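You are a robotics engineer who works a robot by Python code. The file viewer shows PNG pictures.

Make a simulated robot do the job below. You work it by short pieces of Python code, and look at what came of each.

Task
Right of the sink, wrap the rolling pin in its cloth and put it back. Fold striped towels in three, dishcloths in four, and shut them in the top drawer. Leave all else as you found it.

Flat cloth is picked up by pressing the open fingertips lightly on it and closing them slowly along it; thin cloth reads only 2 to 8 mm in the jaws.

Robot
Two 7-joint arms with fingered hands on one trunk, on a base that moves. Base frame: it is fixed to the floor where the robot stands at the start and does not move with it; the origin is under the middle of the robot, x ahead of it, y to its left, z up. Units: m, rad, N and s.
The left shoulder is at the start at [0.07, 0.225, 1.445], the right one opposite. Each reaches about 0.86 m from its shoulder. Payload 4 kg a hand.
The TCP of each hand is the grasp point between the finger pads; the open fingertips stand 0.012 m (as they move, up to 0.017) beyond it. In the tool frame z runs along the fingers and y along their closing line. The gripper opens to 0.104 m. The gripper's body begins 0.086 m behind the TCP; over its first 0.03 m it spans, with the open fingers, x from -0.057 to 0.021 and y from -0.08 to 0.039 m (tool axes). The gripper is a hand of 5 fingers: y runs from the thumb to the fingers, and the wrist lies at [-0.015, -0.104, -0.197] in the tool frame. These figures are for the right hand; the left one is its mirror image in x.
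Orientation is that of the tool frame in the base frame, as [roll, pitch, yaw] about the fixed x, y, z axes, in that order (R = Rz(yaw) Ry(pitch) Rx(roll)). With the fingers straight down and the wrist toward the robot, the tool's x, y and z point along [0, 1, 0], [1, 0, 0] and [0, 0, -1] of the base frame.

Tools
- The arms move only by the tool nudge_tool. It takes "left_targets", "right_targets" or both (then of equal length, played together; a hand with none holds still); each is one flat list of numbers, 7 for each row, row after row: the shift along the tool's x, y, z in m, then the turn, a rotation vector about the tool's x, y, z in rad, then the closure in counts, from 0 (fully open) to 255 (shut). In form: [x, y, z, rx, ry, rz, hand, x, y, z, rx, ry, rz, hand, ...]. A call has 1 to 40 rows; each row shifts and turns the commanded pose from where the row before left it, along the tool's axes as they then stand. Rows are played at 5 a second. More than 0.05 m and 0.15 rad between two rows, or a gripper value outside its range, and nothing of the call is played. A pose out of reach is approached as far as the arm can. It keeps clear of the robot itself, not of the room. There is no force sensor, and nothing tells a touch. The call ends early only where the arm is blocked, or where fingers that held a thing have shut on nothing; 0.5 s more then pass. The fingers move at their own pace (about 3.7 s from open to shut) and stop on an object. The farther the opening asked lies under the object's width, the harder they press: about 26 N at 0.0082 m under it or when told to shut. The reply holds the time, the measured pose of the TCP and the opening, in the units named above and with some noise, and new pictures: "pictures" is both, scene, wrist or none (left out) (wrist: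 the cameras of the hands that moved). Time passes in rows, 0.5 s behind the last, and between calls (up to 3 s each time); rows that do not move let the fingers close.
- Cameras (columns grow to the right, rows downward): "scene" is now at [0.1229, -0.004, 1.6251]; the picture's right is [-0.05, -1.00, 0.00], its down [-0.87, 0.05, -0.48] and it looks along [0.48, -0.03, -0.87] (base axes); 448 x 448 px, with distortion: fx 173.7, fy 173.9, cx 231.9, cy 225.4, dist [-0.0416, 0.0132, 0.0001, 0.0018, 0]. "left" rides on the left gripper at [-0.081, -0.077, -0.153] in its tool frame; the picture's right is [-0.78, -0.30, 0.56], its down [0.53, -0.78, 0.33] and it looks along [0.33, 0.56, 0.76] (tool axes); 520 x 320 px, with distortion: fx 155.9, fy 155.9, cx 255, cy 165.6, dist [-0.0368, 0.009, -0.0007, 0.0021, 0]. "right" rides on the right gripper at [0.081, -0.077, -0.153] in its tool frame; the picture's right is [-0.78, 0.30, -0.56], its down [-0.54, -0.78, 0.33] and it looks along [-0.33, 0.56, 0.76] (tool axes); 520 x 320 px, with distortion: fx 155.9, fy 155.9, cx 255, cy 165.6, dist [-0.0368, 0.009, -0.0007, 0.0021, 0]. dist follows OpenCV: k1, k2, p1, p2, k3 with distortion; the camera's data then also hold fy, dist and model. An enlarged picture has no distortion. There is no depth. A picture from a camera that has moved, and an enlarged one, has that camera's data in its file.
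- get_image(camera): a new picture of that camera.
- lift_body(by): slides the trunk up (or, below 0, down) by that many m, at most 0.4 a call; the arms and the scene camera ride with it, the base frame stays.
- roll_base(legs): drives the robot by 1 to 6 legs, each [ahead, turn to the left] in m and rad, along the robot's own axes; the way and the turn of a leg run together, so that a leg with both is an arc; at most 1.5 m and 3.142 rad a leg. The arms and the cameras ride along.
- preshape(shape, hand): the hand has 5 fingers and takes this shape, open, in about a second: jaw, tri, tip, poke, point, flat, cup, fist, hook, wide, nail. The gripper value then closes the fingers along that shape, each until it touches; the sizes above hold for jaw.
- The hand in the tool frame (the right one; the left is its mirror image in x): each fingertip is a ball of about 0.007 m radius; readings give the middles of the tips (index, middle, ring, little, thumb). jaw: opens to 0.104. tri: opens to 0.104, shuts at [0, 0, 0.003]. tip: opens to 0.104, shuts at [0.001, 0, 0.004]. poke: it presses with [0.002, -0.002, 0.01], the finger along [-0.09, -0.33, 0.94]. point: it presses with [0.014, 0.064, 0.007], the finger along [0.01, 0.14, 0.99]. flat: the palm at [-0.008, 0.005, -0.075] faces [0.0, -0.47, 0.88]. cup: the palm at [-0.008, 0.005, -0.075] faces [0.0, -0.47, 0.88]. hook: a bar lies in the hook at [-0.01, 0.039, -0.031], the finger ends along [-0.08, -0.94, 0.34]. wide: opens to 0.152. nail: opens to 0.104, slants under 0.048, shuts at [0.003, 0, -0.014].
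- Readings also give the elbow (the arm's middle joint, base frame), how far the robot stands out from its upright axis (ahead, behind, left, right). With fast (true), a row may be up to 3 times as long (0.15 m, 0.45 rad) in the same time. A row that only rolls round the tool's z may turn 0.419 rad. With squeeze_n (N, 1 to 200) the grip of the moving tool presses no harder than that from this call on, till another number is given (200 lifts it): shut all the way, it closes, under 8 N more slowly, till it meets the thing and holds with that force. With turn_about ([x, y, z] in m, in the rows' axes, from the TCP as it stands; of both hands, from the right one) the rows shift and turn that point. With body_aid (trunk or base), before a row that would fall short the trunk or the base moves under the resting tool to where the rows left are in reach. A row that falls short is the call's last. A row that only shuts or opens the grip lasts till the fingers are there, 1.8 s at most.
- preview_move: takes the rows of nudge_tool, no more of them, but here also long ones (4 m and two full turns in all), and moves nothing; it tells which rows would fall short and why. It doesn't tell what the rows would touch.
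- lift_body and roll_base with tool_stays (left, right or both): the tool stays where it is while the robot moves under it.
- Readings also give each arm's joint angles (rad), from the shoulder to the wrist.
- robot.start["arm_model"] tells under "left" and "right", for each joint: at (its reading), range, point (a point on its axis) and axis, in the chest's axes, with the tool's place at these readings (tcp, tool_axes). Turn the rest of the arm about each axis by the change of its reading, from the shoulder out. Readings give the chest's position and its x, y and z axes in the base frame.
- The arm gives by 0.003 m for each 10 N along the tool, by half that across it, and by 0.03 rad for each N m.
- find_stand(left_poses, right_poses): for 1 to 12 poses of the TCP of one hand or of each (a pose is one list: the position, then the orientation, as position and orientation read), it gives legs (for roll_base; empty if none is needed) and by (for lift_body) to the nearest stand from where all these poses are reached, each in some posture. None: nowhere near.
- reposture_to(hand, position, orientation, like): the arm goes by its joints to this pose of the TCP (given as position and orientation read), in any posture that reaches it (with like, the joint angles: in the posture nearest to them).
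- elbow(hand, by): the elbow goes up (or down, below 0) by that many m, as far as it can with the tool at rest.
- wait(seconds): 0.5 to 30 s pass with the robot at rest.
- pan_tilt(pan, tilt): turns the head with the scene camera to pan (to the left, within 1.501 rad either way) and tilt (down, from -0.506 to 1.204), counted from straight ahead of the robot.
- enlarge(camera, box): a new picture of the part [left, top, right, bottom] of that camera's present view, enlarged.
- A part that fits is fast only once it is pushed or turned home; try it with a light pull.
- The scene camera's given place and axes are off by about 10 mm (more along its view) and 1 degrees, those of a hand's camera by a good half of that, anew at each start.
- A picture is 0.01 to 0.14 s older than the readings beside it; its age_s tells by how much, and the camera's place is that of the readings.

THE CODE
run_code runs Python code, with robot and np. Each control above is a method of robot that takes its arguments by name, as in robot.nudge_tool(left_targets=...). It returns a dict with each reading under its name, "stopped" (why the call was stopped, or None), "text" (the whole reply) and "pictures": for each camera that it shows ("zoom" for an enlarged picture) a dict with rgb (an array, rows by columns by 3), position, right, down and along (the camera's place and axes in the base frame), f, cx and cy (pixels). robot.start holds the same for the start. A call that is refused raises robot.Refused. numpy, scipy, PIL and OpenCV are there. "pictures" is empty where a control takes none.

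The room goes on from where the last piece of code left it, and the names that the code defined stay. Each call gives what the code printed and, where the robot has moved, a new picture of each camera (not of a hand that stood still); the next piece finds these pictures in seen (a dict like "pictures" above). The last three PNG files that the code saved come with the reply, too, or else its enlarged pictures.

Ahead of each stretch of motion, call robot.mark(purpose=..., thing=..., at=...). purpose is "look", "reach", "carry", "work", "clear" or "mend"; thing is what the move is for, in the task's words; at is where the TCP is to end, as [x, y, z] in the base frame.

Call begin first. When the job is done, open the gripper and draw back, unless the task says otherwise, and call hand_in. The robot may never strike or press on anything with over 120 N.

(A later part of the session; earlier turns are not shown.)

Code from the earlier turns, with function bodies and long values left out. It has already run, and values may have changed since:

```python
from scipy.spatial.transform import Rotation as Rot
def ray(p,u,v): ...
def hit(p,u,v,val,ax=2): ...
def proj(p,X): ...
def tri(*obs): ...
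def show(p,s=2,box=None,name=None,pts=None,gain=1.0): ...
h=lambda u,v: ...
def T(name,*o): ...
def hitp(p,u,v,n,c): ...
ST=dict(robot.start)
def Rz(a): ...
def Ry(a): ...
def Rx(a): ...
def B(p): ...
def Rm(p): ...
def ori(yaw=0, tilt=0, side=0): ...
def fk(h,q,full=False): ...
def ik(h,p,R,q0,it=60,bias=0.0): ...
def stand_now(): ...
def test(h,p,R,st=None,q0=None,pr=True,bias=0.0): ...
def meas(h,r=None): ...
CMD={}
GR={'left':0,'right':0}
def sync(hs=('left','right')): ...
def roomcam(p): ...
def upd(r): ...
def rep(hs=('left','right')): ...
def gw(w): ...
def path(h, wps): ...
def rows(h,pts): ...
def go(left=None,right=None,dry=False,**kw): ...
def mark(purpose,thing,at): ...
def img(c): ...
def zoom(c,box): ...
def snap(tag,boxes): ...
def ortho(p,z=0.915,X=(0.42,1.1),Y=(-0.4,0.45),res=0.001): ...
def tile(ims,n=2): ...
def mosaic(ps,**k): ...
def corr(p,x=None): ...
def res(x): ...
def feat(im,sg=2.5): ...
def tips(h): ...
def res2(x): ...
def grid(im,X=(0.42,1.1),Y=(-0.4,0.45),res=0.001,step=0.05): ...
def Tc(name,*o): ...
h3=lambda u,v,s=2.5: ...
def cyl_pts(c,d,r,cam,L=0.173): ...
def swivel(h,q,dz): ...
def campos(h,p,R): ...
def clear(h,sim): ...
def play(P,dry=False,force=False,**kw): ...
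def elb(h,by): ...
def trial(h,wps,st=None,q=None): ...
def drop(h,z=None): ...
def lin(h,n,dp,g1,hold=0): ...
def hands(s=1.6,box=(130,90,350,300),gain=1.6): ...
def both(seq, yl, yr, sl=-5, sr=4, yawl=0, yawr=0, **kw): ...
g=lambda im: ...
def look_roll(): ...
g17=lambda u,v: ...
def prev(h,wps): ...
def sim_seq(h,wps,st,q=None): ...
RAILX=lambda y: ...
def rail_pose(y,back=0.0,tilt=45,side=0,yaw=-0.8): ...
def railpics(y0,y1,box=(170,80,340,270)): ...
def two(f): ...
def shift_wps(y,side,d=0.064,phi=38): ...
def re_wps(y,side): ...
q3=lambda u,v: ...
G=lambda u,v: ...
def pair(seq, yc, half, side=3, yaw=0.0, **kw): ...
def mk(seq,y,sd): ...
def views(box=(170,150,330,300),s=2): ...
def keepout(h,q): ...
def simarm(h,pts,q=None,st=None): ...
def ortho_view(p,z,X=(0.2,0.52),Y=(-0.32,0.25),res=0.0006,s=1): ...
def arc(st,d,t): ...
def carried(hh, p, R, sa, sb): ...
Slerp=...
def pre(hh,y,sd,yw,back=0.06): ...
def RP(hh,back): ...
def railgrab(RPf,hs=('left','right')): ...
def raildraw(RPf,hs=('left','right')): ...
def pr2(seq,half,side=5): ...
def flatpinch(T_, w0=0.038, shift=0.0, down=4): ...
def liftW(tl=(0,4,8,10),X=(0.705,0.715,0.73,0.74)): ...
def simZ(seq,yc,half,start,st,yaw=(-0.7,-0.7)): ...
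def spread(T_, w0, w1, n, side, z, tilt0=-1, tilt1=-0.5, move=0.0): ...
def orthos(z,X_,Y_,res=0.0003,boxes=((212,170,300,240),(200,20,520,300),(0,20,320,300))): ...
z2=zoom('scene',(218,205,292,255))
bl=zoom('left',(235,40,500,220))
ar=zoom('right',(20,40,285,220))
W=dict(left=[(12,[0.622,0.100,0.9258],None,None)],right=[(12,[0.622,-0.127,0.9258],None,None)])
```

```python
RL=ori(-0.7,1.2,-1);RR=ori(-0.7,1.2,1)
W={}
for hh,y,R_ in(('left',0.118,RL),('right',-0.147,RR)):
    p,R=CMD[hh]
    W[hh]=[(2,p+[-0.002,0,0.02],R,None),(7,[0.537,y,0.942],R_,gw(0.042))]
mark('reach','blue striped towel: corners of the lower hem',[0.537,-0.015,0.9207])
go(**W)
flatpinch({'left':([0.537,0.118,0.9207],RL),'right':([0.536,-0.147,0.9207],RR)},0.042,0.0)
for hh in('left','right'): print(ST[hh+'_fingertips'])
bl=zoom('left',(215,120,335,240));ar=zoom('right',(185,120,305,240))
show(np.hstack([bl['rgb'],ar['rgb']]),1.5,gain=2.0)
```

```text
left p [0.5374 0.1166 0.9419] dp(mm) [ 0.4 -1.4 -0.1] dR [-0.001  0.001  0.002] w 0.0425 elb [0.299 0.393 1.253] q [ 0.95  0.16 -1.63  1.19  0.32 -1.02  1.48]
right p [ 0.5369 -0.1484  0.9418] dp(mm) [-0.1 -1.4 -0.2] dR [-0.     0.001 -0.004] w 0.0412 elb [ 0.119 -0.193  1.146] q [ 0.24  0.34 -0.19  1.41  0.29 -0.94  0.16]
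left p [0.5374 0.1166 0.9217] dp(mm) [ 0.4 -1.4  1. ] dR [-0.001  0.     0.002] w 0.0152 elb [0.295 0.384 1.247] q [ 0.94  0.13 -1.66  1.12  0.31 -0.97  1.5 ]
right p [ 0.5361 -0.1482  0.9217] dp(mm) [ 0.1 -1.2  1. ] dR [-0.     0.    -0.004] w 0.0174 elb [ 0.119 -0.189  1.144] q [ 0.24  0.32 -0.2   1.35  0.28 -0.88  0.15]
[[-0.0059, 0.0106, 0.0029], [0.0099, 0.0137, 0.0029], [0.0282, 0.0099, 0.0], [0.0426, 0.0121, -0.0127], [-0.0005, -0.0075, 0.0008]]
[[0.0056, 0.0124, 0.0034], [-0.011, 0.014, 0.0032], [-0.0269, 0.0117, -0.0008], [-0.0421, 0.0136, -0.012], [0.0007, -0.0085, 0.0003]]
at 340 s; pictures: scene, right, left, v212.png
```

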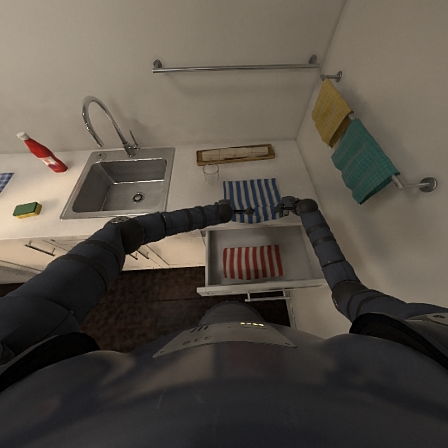

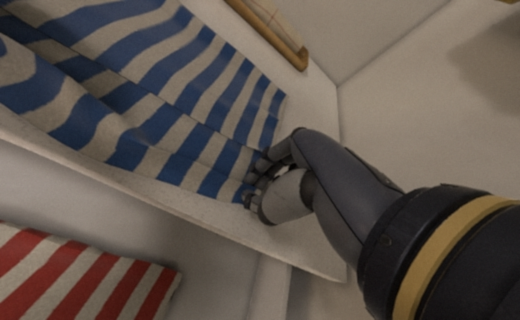

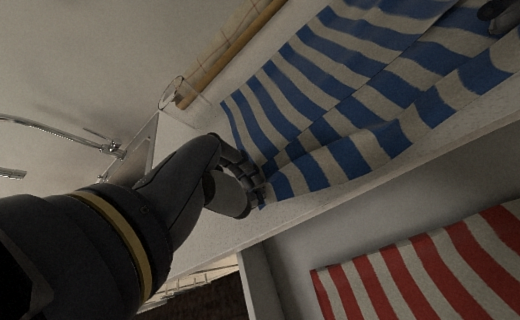

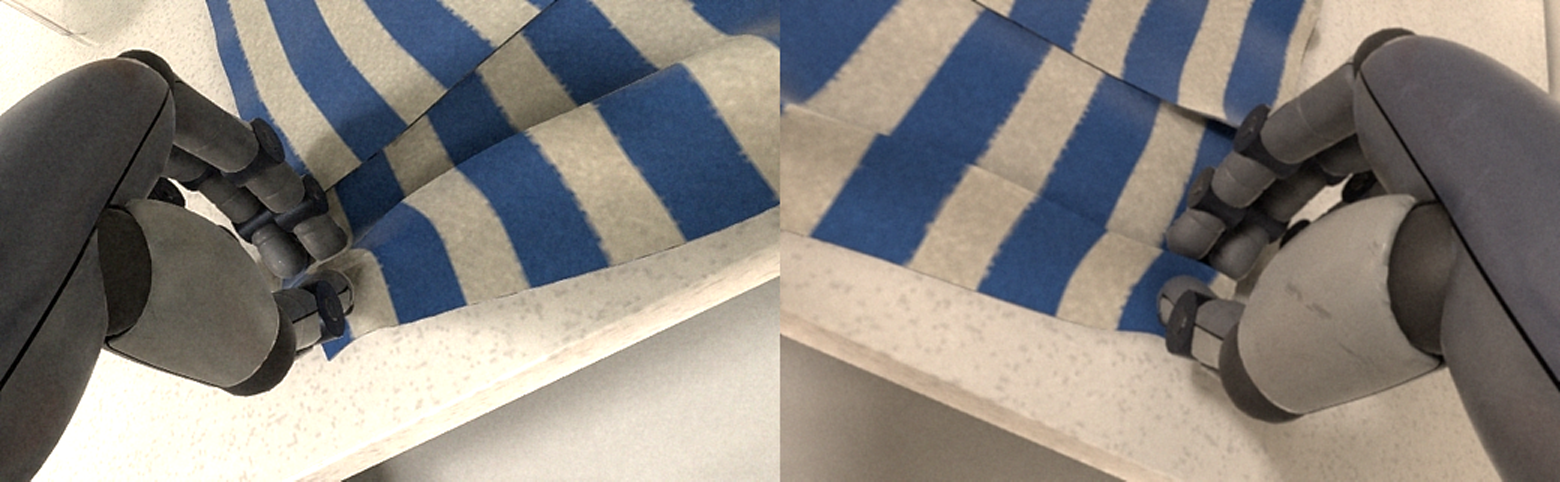

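```python
bl=zoom('left',(228,160,308,220));ar=zoom('right',(205,160,285,220))
show(np.hstack([bl['rgb'],ar['rgb']]),1.7,gain=2.3)
bl2=zoom('left',(400,0,520,120));ar2=zoom('right',(0,40,140,170))
show(np.hstack([bl2['rgb'],ar2['rgb']]),1.7,gain=2.2)
z2=zoom('scene',(255,188,300,230));show(z2,1.8,gain=1.7)
```

```text
at 340 s; pictures: v213.png, v214.png, v215.png
```

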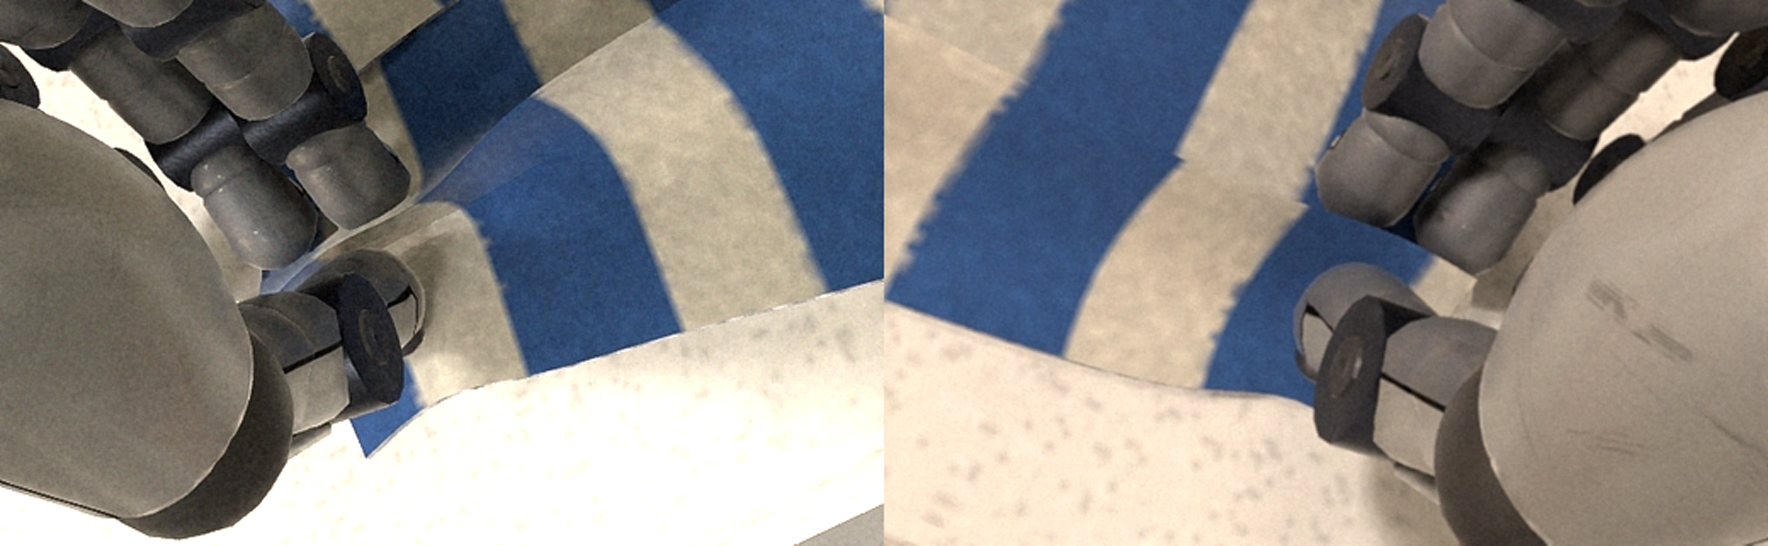

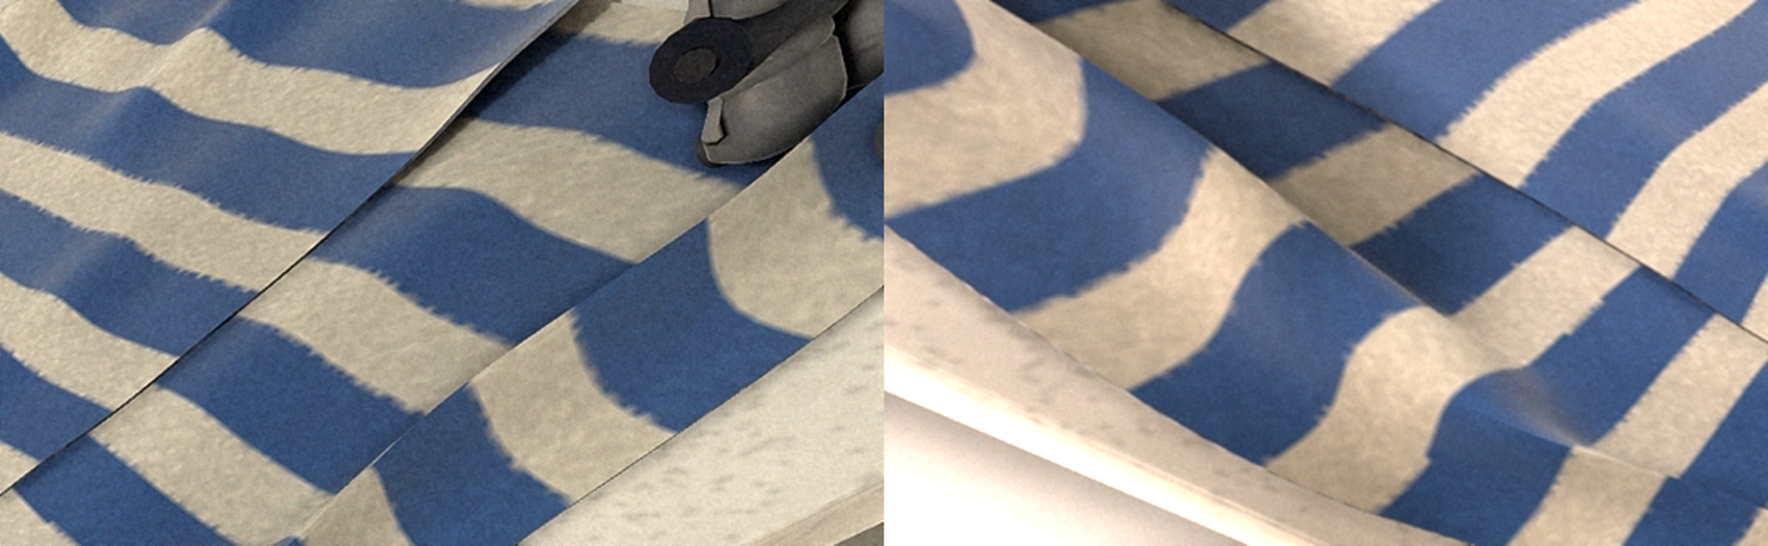

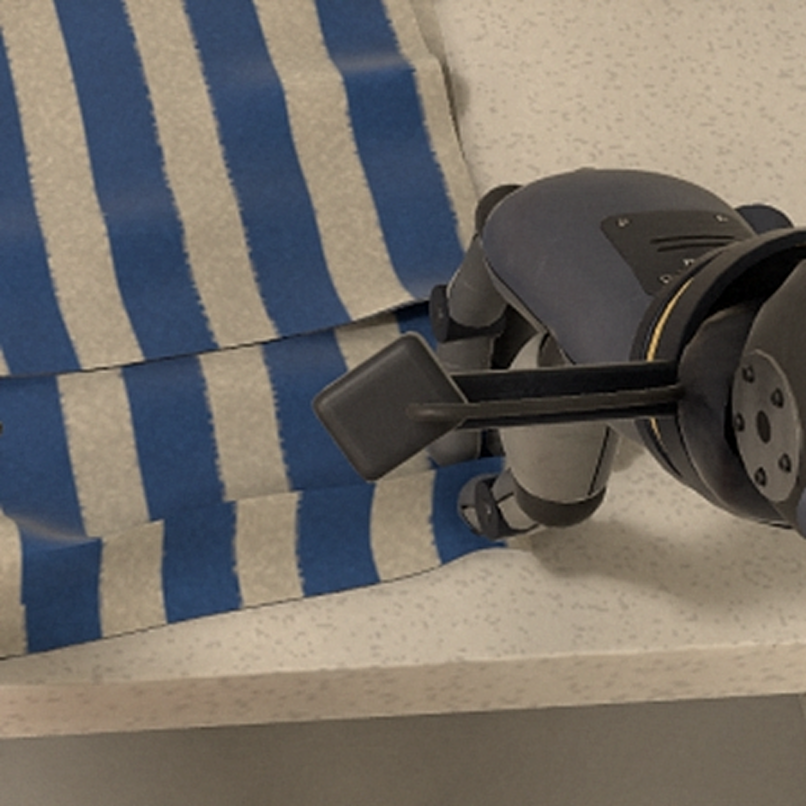

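```python
def ease(hs=('left','right')):
    P={}
    for hh in hs:
        p,R=CMD[hh];w=ST[hh+'_width']
        gs=[gw(0.010),gw(0.0065),gw(0.003)] if w>0.0125 else [255.]*3
        gs+=[255.]*6
        P[hh]=[(p+[0,0,dz],R,g_) for dz,g_ in zip((0.0004,0.0008,0.0012,0.0016,0.002,0.0024,0.003,0.004,0.006),gs)]
    play(P,squeeze_n=6)
mark('carry','blue striped towel: lift by the hem',[0.54,-0.015,1.0])
ease()
for hh in('left','right'): print(ST[hh+'_fingertips'])
bl=zoom('left',(228,160,308,220));ar=zoom('right',(205,160,285,220))
show(np.hstack([bl['rgb'],ar['rgb']]),1.7,gain=2.3)
```

```text
left p [0.538  0.117  0.9267] dp(mm) [ 1. -1.  0.] dR [-0.002  0.001  0.002] w 0.0071 elb [0.297 0.387 1.249] q [ 0.94  0.14 -1.66  1.14  0.32 -0.98  1.49]
right p [ 0.5363 -0.1484  0.927 ] dp(mm) [ 0.3 -1.4  0.3] dR [-0.     0.001 -0.004] w 0.0143 elb [ 0.119 -0.19   1.144] q [ 0.24  0.33 -0.19  1.37  0.28 -0.9   0.15]
[[-0.0059, 0.0091, 0.0027], [0.0095, 0.0101, 0.0032], [0.028, 0.0059, -0.0003], [0.042, 0.0079, -0.0125], [-0.001, -0.0051, 0.0014]]
[[0.0059, 0.0109, 0.0033], [-0.0108, 0.0135, 0.0032], [-0.0276, 0.0087, -0.0005], [-0.042, 0.0122, -0.0118], [0.001, -0.0063, 0.0003]]
at 342 s; pictures: scene, right, left, v216.png
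```

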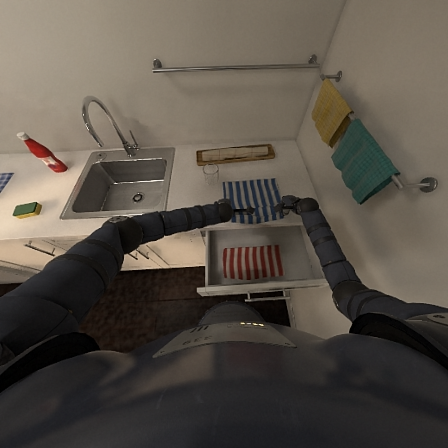

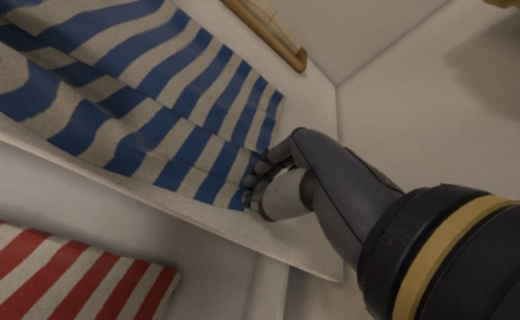

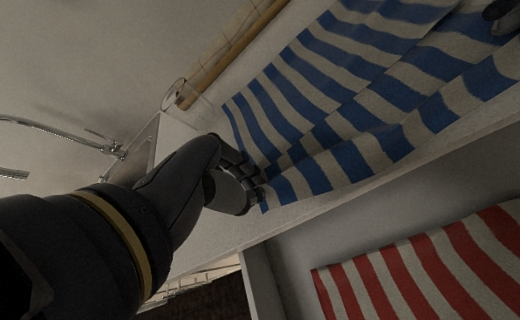

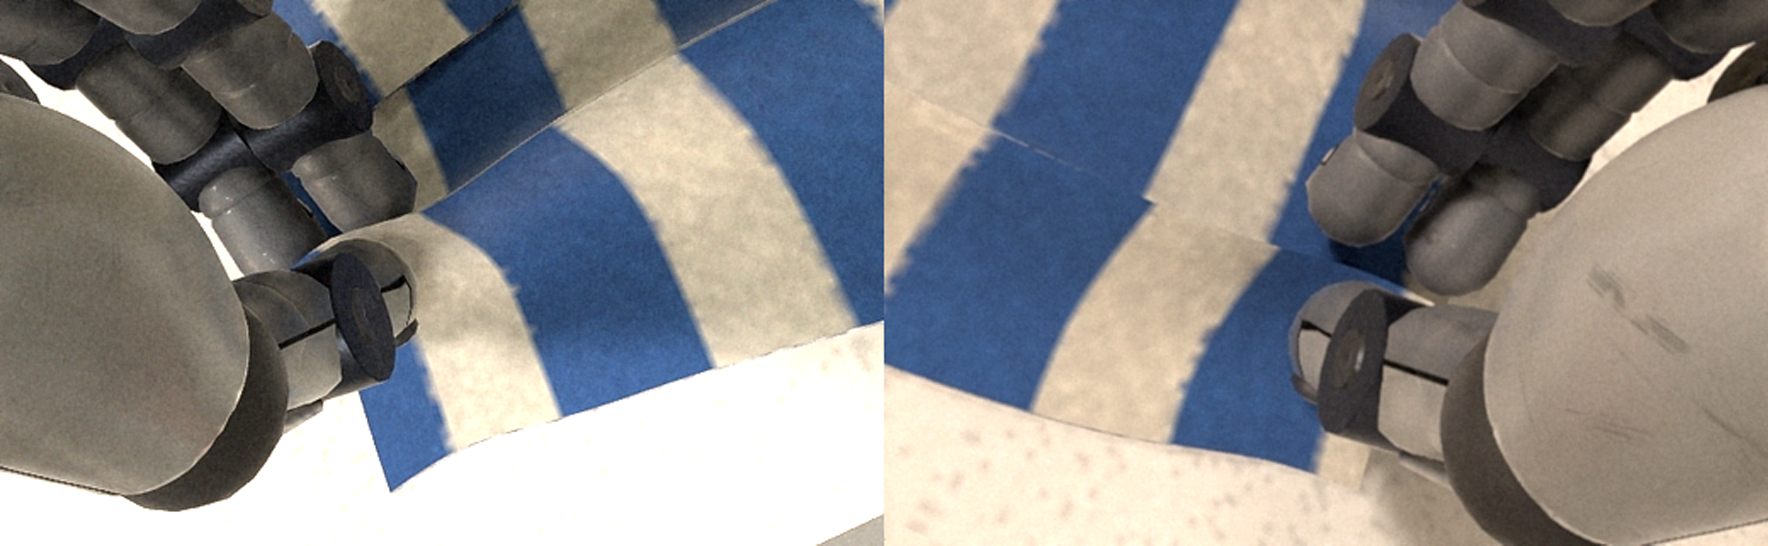

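```python
mark('mend','blue striped towel: pinch the hem again',[0.537,-0.015,0.942])
go(left=[(4,[0.537,0.118,0.942],None,gw(0.03))],right=[(4,[0.536,-0.147,0.942],None,gw(0.03))])
ps=orthos(0.914,(0.48,0.62),(-0.20,0.15),0.0003,boxes=((212,170,300,240),(200,20,520,300),(0,20,320,300)))
bl=zoom('left',(228,140,348,240));ar=zoom('right',(165,140,285,240))
show(np.hstack([bl['rgb'],ar['rgb']]),1.7,gain=2.3)
```

```text
left p [0.5375 0.1167 0.9424] dp(mm) [ 0.5 -1.3  0.4] dR [-0.002  0.001  0.004] w 0.0282 elb [0.3   0.394 1.254] q [ 0.96  0.16 -1.64  1.2   0.33 -1.02  1.48]
right p [ 0.5358 -0.1487  0.9423] dp(mm) [-0.2 -1.7  0.3] dR [-0.     0.001 -0.004] w 0.0285 elb [ 0.117 -0.194  1.145] q [ 0.24  0.34 -0.19  1.42  0.29 -0.94  0.16]
at 344 s; pictures: scene, right, left, v217.png, v218.png
```

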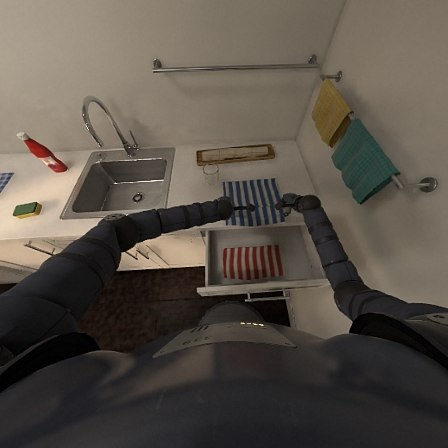

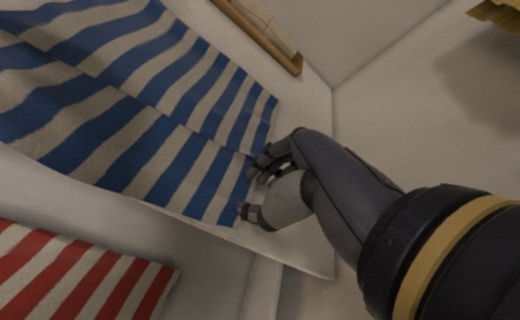

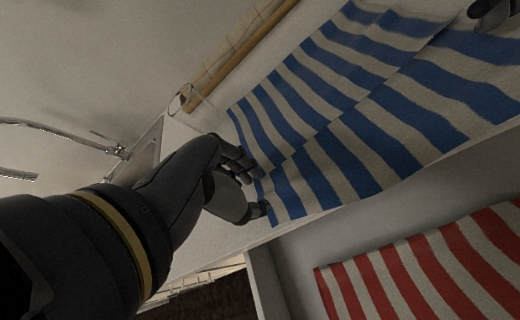

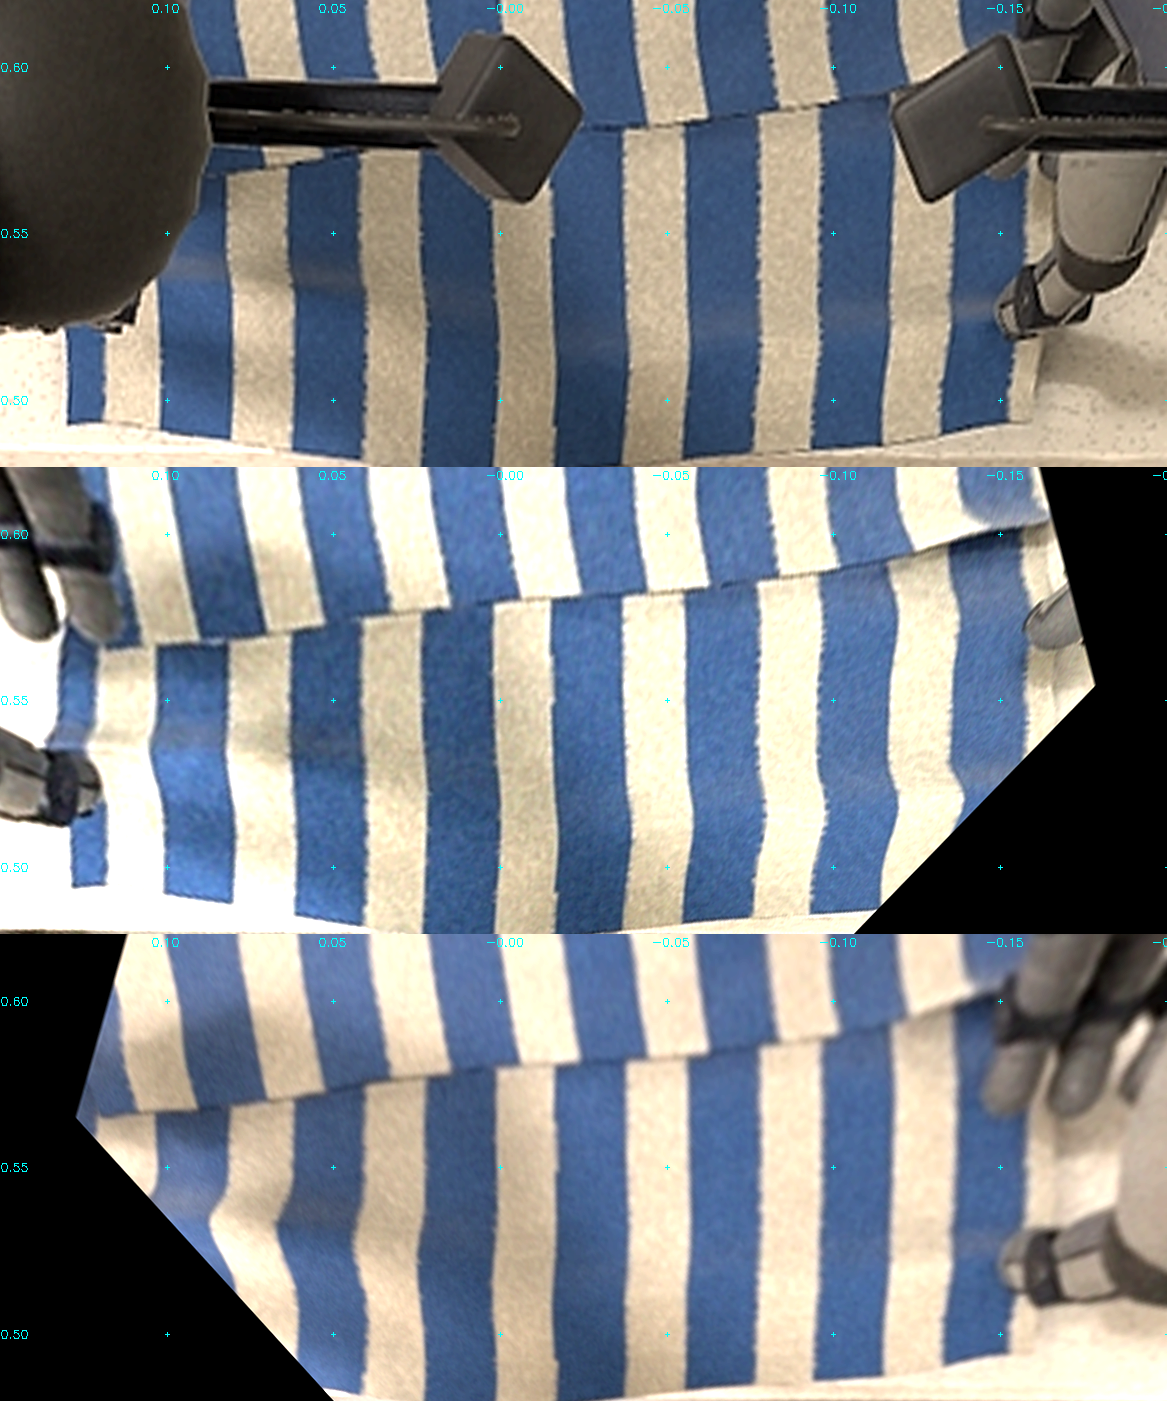

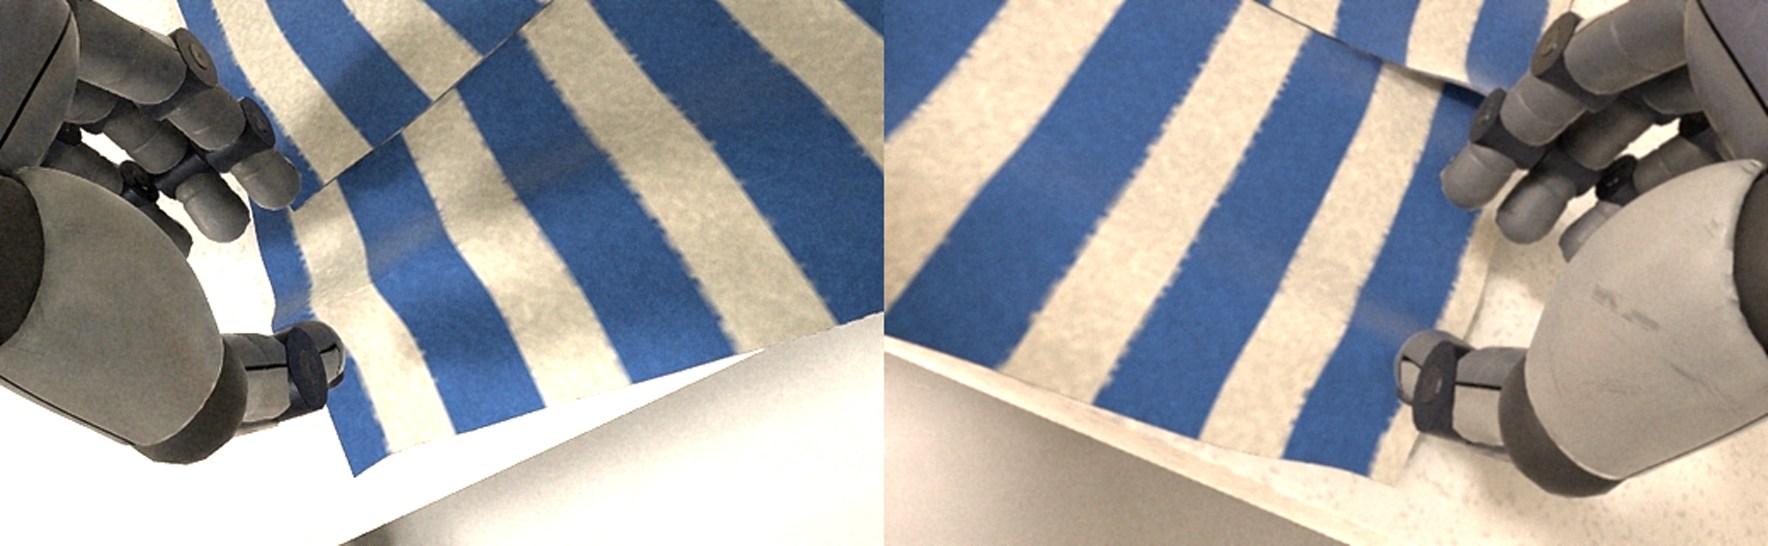

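```python
def pinch2(T_,n=12,squeeze=7,down=4):
    # T_: {hand:(TCP at the press,R,opening,shift)}; all hands close over the same number of rows
    P={}
    for hh,(p1,R,w0,shift) in T_.items():
        p0,R0=CMD[hh];p1=np.array(p1,float);d=R[:,1]*[1,1,0];d/=np.linalg.norm(d);g0=GR[hh]
        sl=Slerp([0,1],Rot.from_matrix([R0,R]));pts=[]
        for i in range(down):
            k=np.sin((i+1)/down*np.pi/2);kk=min(1,k*1.4)
            pts.append((p0+(p1-p0)*np.array([kk,kk,k*k]),sl(kk).as_matrix(),gw(w0)))
        pts.append((p1,R,gw(w0)))
        m=int(np.floor(w0/0.0036));ws=list(np.linspace(w0,0,m+1)[1:]);ws=[w0]*max(0,n-len(ws))+ws
        for w in ws: pts.append((p1+d*shift*min(1,(w0-w)/(w0-0.008)),R,255.0 if w<1e-6 else gw(w)))
        P[hh]=pts+[pts[-1]]*2
    play(P,squeeze_n=squeeze)
RL=ori(-0.7,0.8,0);RR=ori(-0.7,0.8,0)
pinch2({'left':([0.5282,0.112,0.9208],RL,0.044,0.014),'right':([0.535,-0.138,0.9208],RR,0.055,0.016)},n=15,down=5)
for hh in('left','right'): print(ST[hh+'_fingertips'])
bl=zoom('left',(228,160,308,220));ar=zoom('right',(205,160,285,220))
show(np.hstack([bl['rgb'],ar['rgb']]),1.7,gain=2.3)
```

```text
left p [0.5425 0.1103 0.9222] dp(mm) [ 0.3 -1.5  1.4] dR [-0.005 -0.007  0.001] w 0.0099 elb [0.295 0.373 1.245] q [ 0.93  0.1  -1.64  1.08  0.31 -0.98  1.47]
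right p [ 0.5505 -0.1395  0.9221] dp(mm) [-0.5 -1.3  1.3] dR [ 0.003 -0.007 -0.004] w 0.0143 elb [ 0.134 -0.18   1.146] q [ 0.29  0.3  -0.22  1.3   0.24 -0.88  0.16]
[[-0.0063, 0.0087, 0.003], [0.011, 0.0106, 0.0028], [0.0279, 0.0067, -0.0002], [0.0419, 0.0089, -0.0118], [-0.0007, -0.0057, 0.0009]]
[[0.0059, 0.0118, 0.0029], [-0.0097, 0.0144, 0.0031], [-0.0263, 0.0101, -0.0002], [-0.0429, 0.0126, -0.0114], [0.0012, -0.0059, 0.0]]
at 349 s; pictures: scene, right, left, v219.png
```

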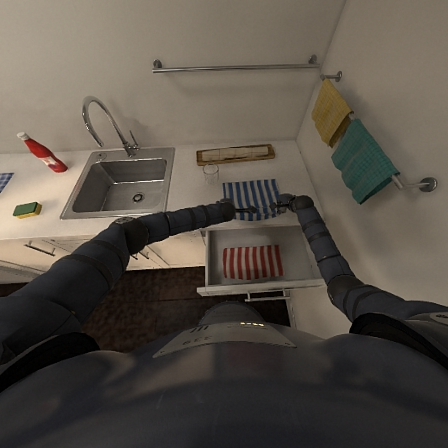

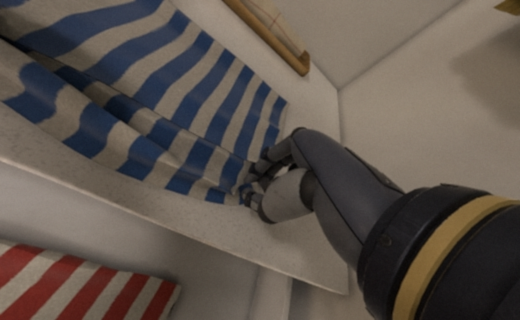

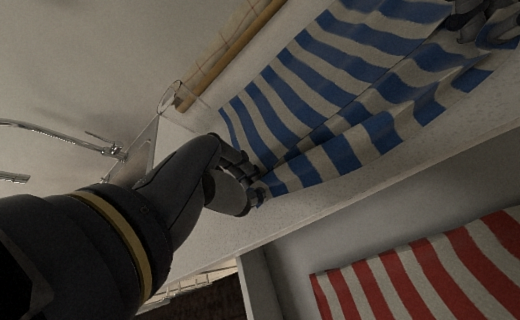

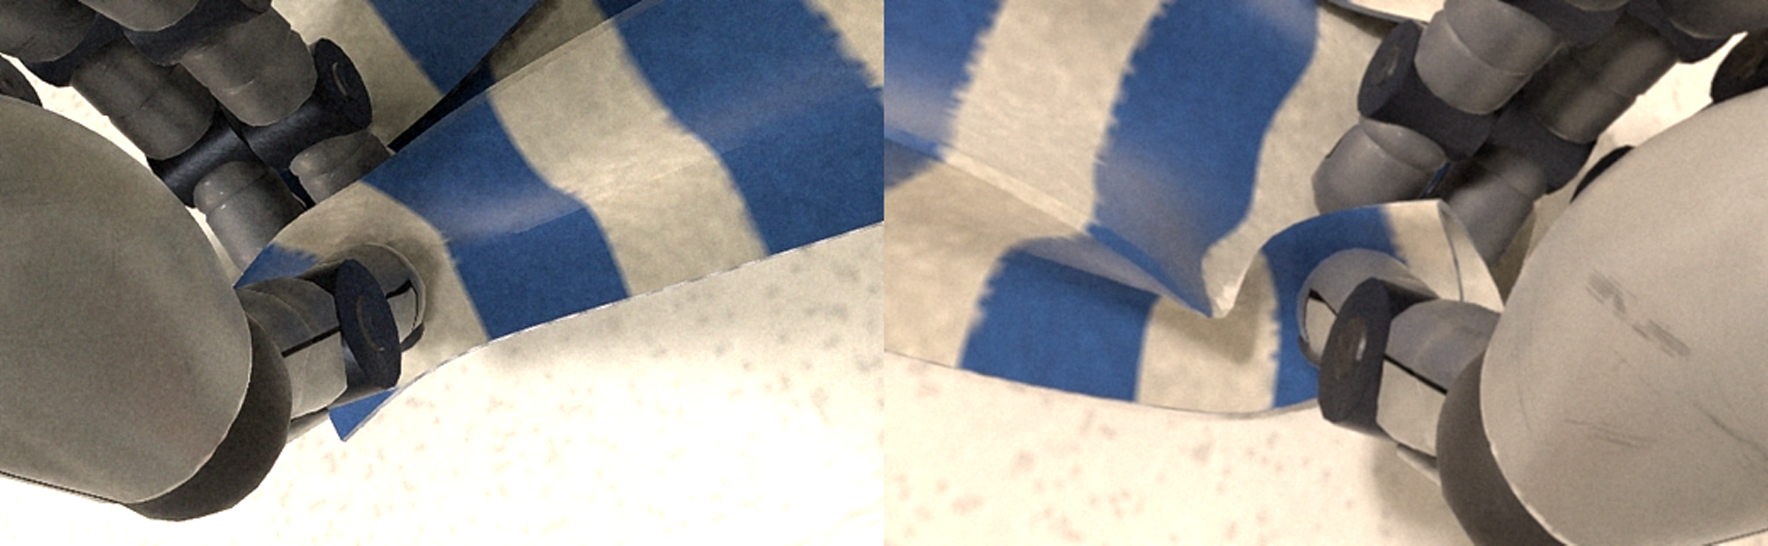

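```python
P={}
for hh in('left','right'):
    p,R=CMD[hh];gs=[255.]*11 if hh=='left' else [gw(0.008),gw(0.004)]+[255.]*9
    P[hh]=[(p+[dx,0,dz],R,g_) for (dx,dz),g_ in zip([(0,0.0005),(0,0.001),(0,0.0015),(0,0.002),(0,0.003),(0,0.005),(0,0.01),(-0.002,0.022),(-0.006,0.042),(-0.011,0.064),(-0.014,0.08)],gs)]
mark('carry','blue striped towel: lift by the hem',[0.533,-0.013,1.0])
play(P,squeeze_n=7)
zs,b,a=views((205,160,315,270),1.3)
```

```text
left p [0.5278 0.1103 1.0013] dp(mm) [-0.4 -1.5  0.5] dR [-0.002  0.     0.003] w 0.0047 elb [0.313 0.407 1.279] q [ 1.04  0.2  -1.62  1.38  0.4  -1.19  1.47]
right p [ 0.5361 -0.1394  1.0013] dp(mm) [-0.9 -1.2  0.5] dR [ 0.003 -0.006 -0.004] w 0.0074 elb [ 0.123 -0.197  1.149] q [ 0.26  0.35 -0.18  1.59  0.27 -1.13  0.2 ]
at 352 s; pictures: scene, right, left, v220.png, v221.png
```

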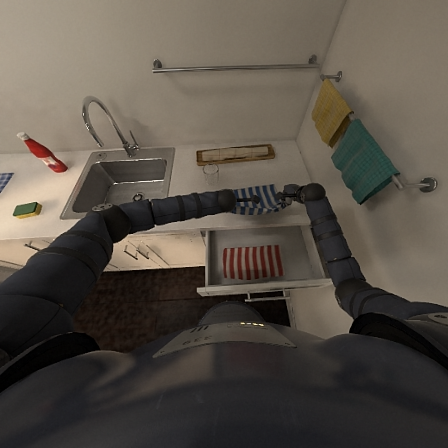

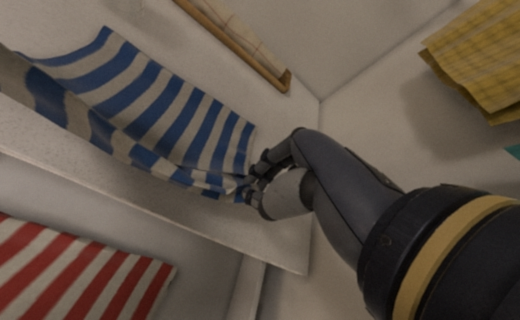

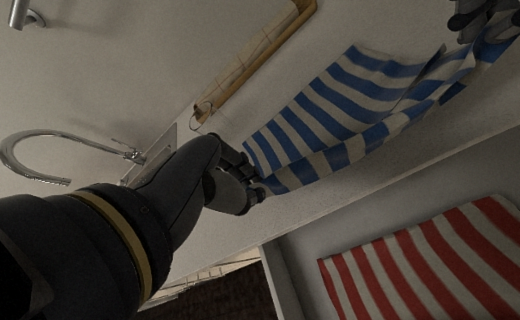

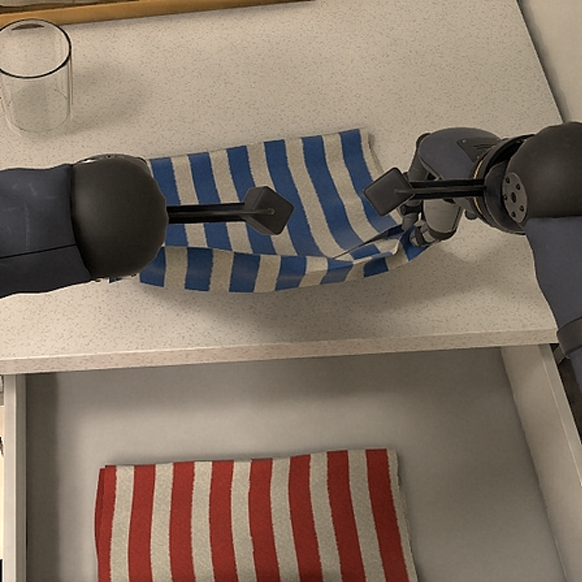

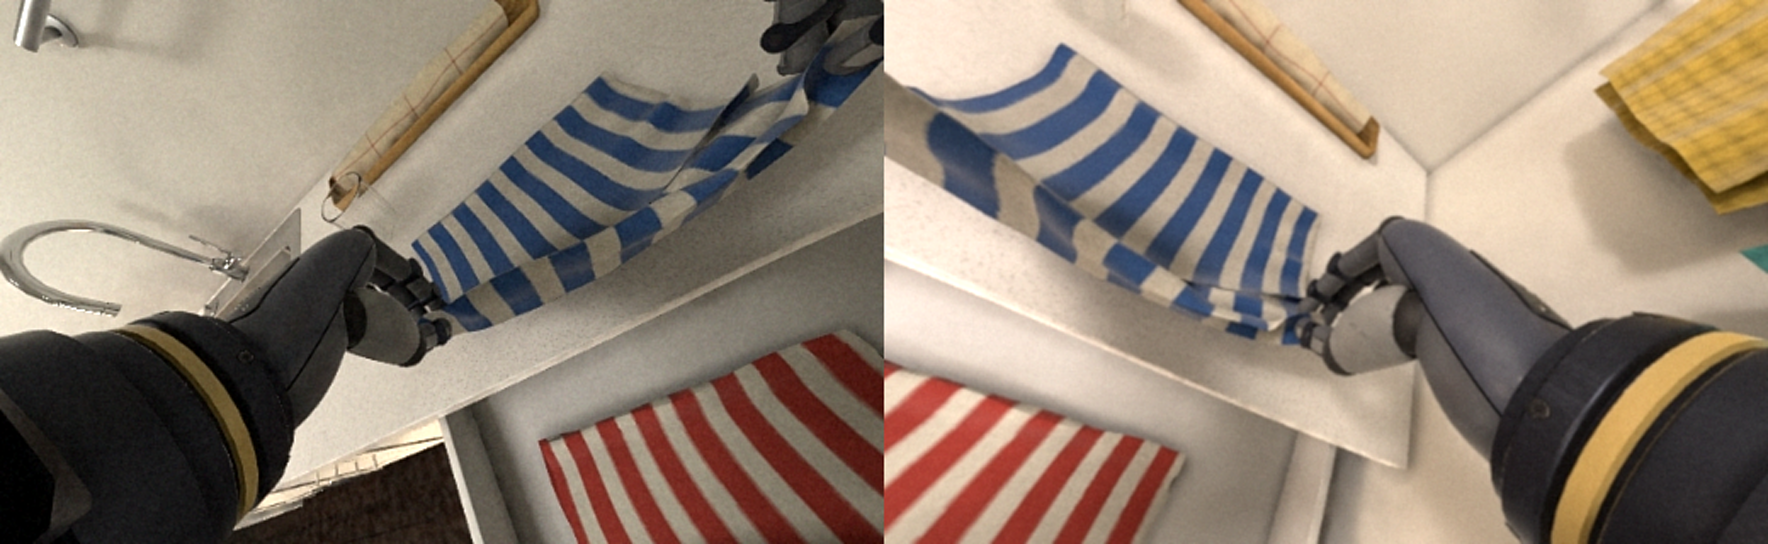

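```python
W=dict(left=[(11,[0.545,0.128,1.19],ori(-1,6,-2),None)],right=[(11,[0.547,-0.122,1.19],ori(-3,6,2),None)])
go(dry=True,**W)
mark('carry','blue striped towel: lift by the hem',[0.546,0.003,1.19])
go(squeeze_n=7,**W)
zs,b,a=views((200,130,330,260),1.3)
```

```text
left wall 0.446 rail 0.371 ikerr 0.000 end elbow [0.3388 0.4514 1.3621] q [ 1.3   0.34 -1.46  1.72  0.59 -1.43  1.39] min|q6| 1.19
right wall 0.101 rail 0.072 ikerr 0.000 end elbow [ 0.1878 -0.2029  1.181 ] q [ 0.49  0.36 -0.14  1.9   0.31 -1.58  0.29] min|q6| 1.14
cam gap 0.08886782226952807
left rows 11 step 0.026 turn 0.013
right rows 11 step 0.026 turn 0.014
every row is in reach
left p [0.5449 0.1267 1.1903] dp(mm) [-0.1 -1.3  0.3] dR [0.006 0.    0.004] w 0.0047 elb [0.339 0.448 1.359] q [ 1.29  0.33 -1.44  1.71  0.58 -1.45  1.38]
right p [ 0.546  -0.1231  1.1911] dp(mm) [-1.  -1.1  1.1] dR [0.003 0.003 0.002] w 0.0071 elb [ 0.188 -0.203  1.181] q [ 0.49  0.36 -0.14  1.9   0.32 -1.58  0.29]
at 355 s; pictures: scene, right, left, v222.png, v223.png
```

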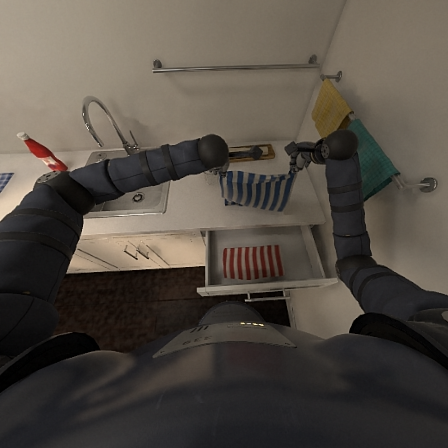

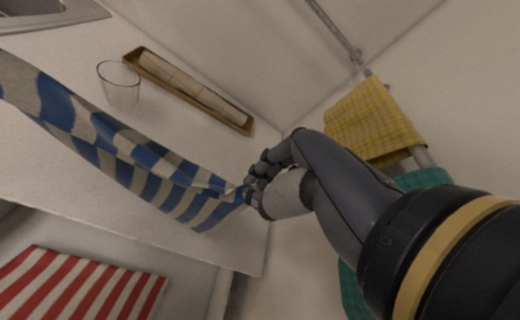

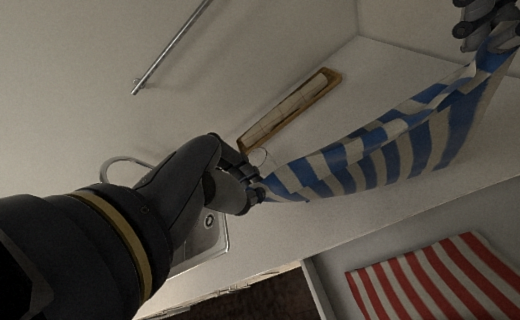

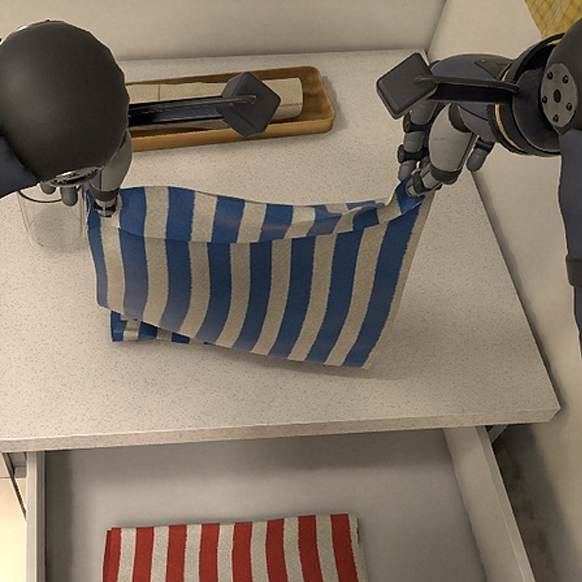

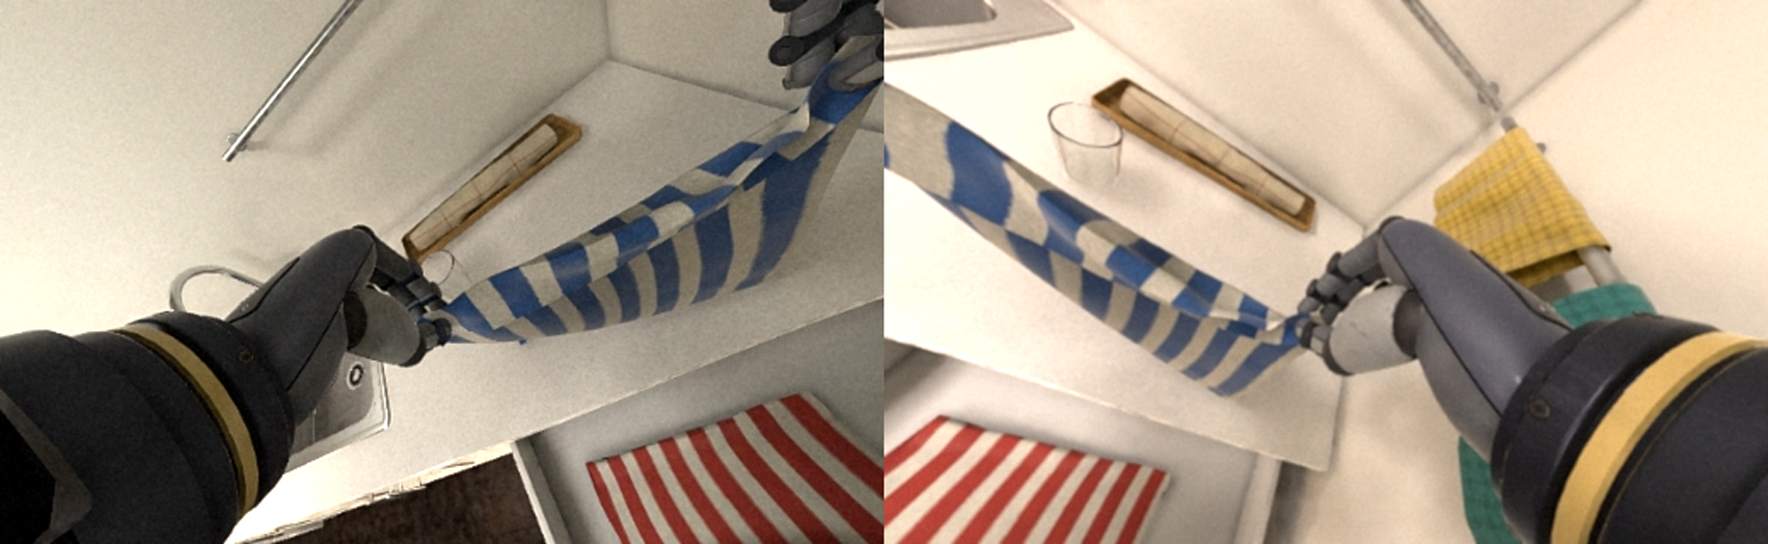

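```python
W=dict(left=[(11,[0.545,0.132,1.385],ori(-2,20,-3),None)],right=[(11,[0.543,-0.12,1.385],ori(-8,20,3),None)])
go(dry=True,**W)
mark('carry','blue striped towel: lift by the hem',[0.544,0.006,1.385])
go(squeeze_n=7,**W)
zs,b,a=views((180,70,360,250),1.5)
```

```text
left wall 0.466 rail 0.390 ikerr 0.000 end elbow [0.3475 0.4597 1.4476] q [ 1.56  0.37 -1.28  1.87  0.66 -1.62  1.33] min|q6| 1.45
right wall 0.100 rail 0.039 ikerr 0.000 end elbow [ 0.2697 -0.2011  1.2526] q [ 0.84  0.35 -0.13  2.07  0.27 -1.86  0.37] min|q6| 1.58
cam gap 0.0945889279776597
left rows 11 step 0.027 turn 0.033
right rows 11 step 0.027 turn 0.035
every row is in reach
left p [0.5443 0.1306 1.385 ] dp(mm) [-0.7 -1.4  0. ] dR [ 0.003 -0.002  0.003] w 0.0047 elb [0.348 0.458 1.451] q [ 1.56  0.36 -1.29  1.87  0.66 -1.62  1.34]
right p [ 0.5419 -0.1206  1.3854] dp(mm) [-1.1 -0.6  0.4] dR [-0.005 -0.001 -0.003] w 0.0056 elb [ 0.268 -0.202  1.254] q [ 0.83  0.36 -0.14  2.07  0.26 -1.86  0.38]
at 359 s; pictures: scene, right, left, v224.png, v225.png
```

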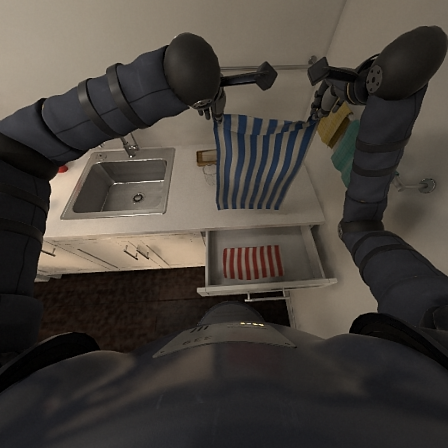

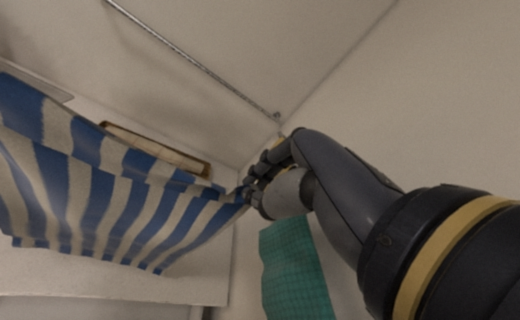

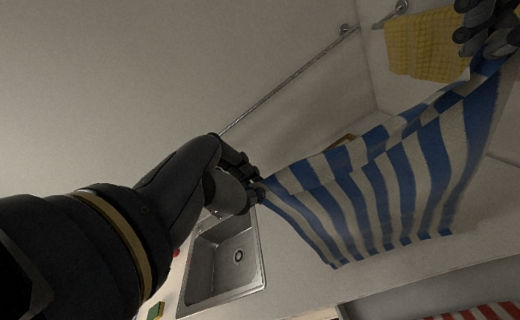

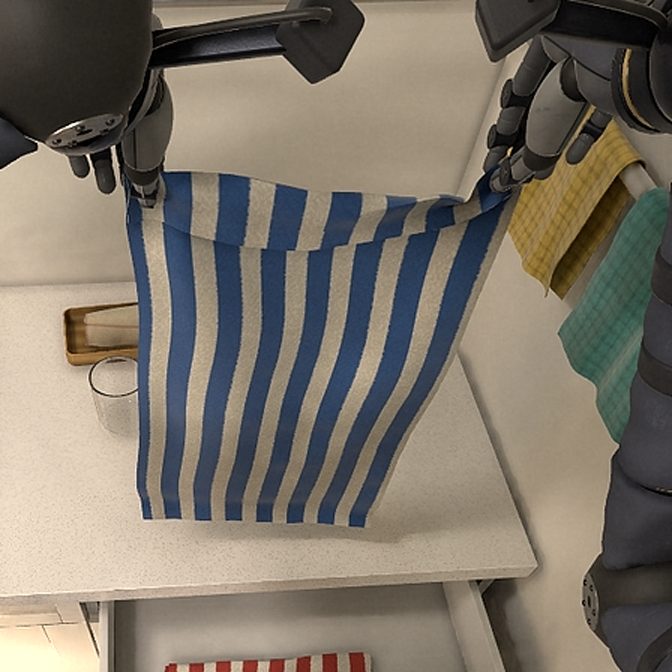

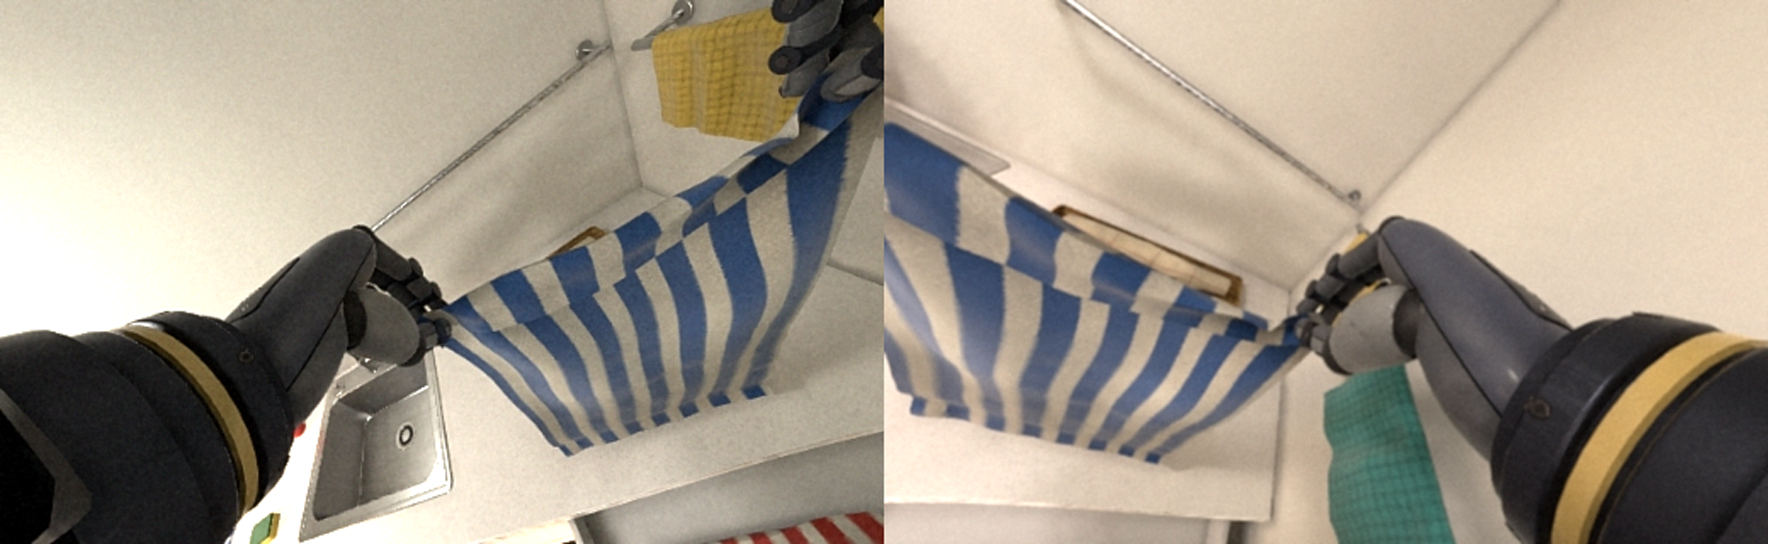

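```python
z2=zoom('scene',(208,180,292,225));show(z2,2,gain=1.7)
bl=zoom('left',(305,200,475,280));ar=zoom('right',(0,205,190,290))
show(bl,2.4,gain=2.4);show(ar,2.4,gain=1.8)
```

```text
at 360 s; pictures: v226.png, v227.png, v228.png
```

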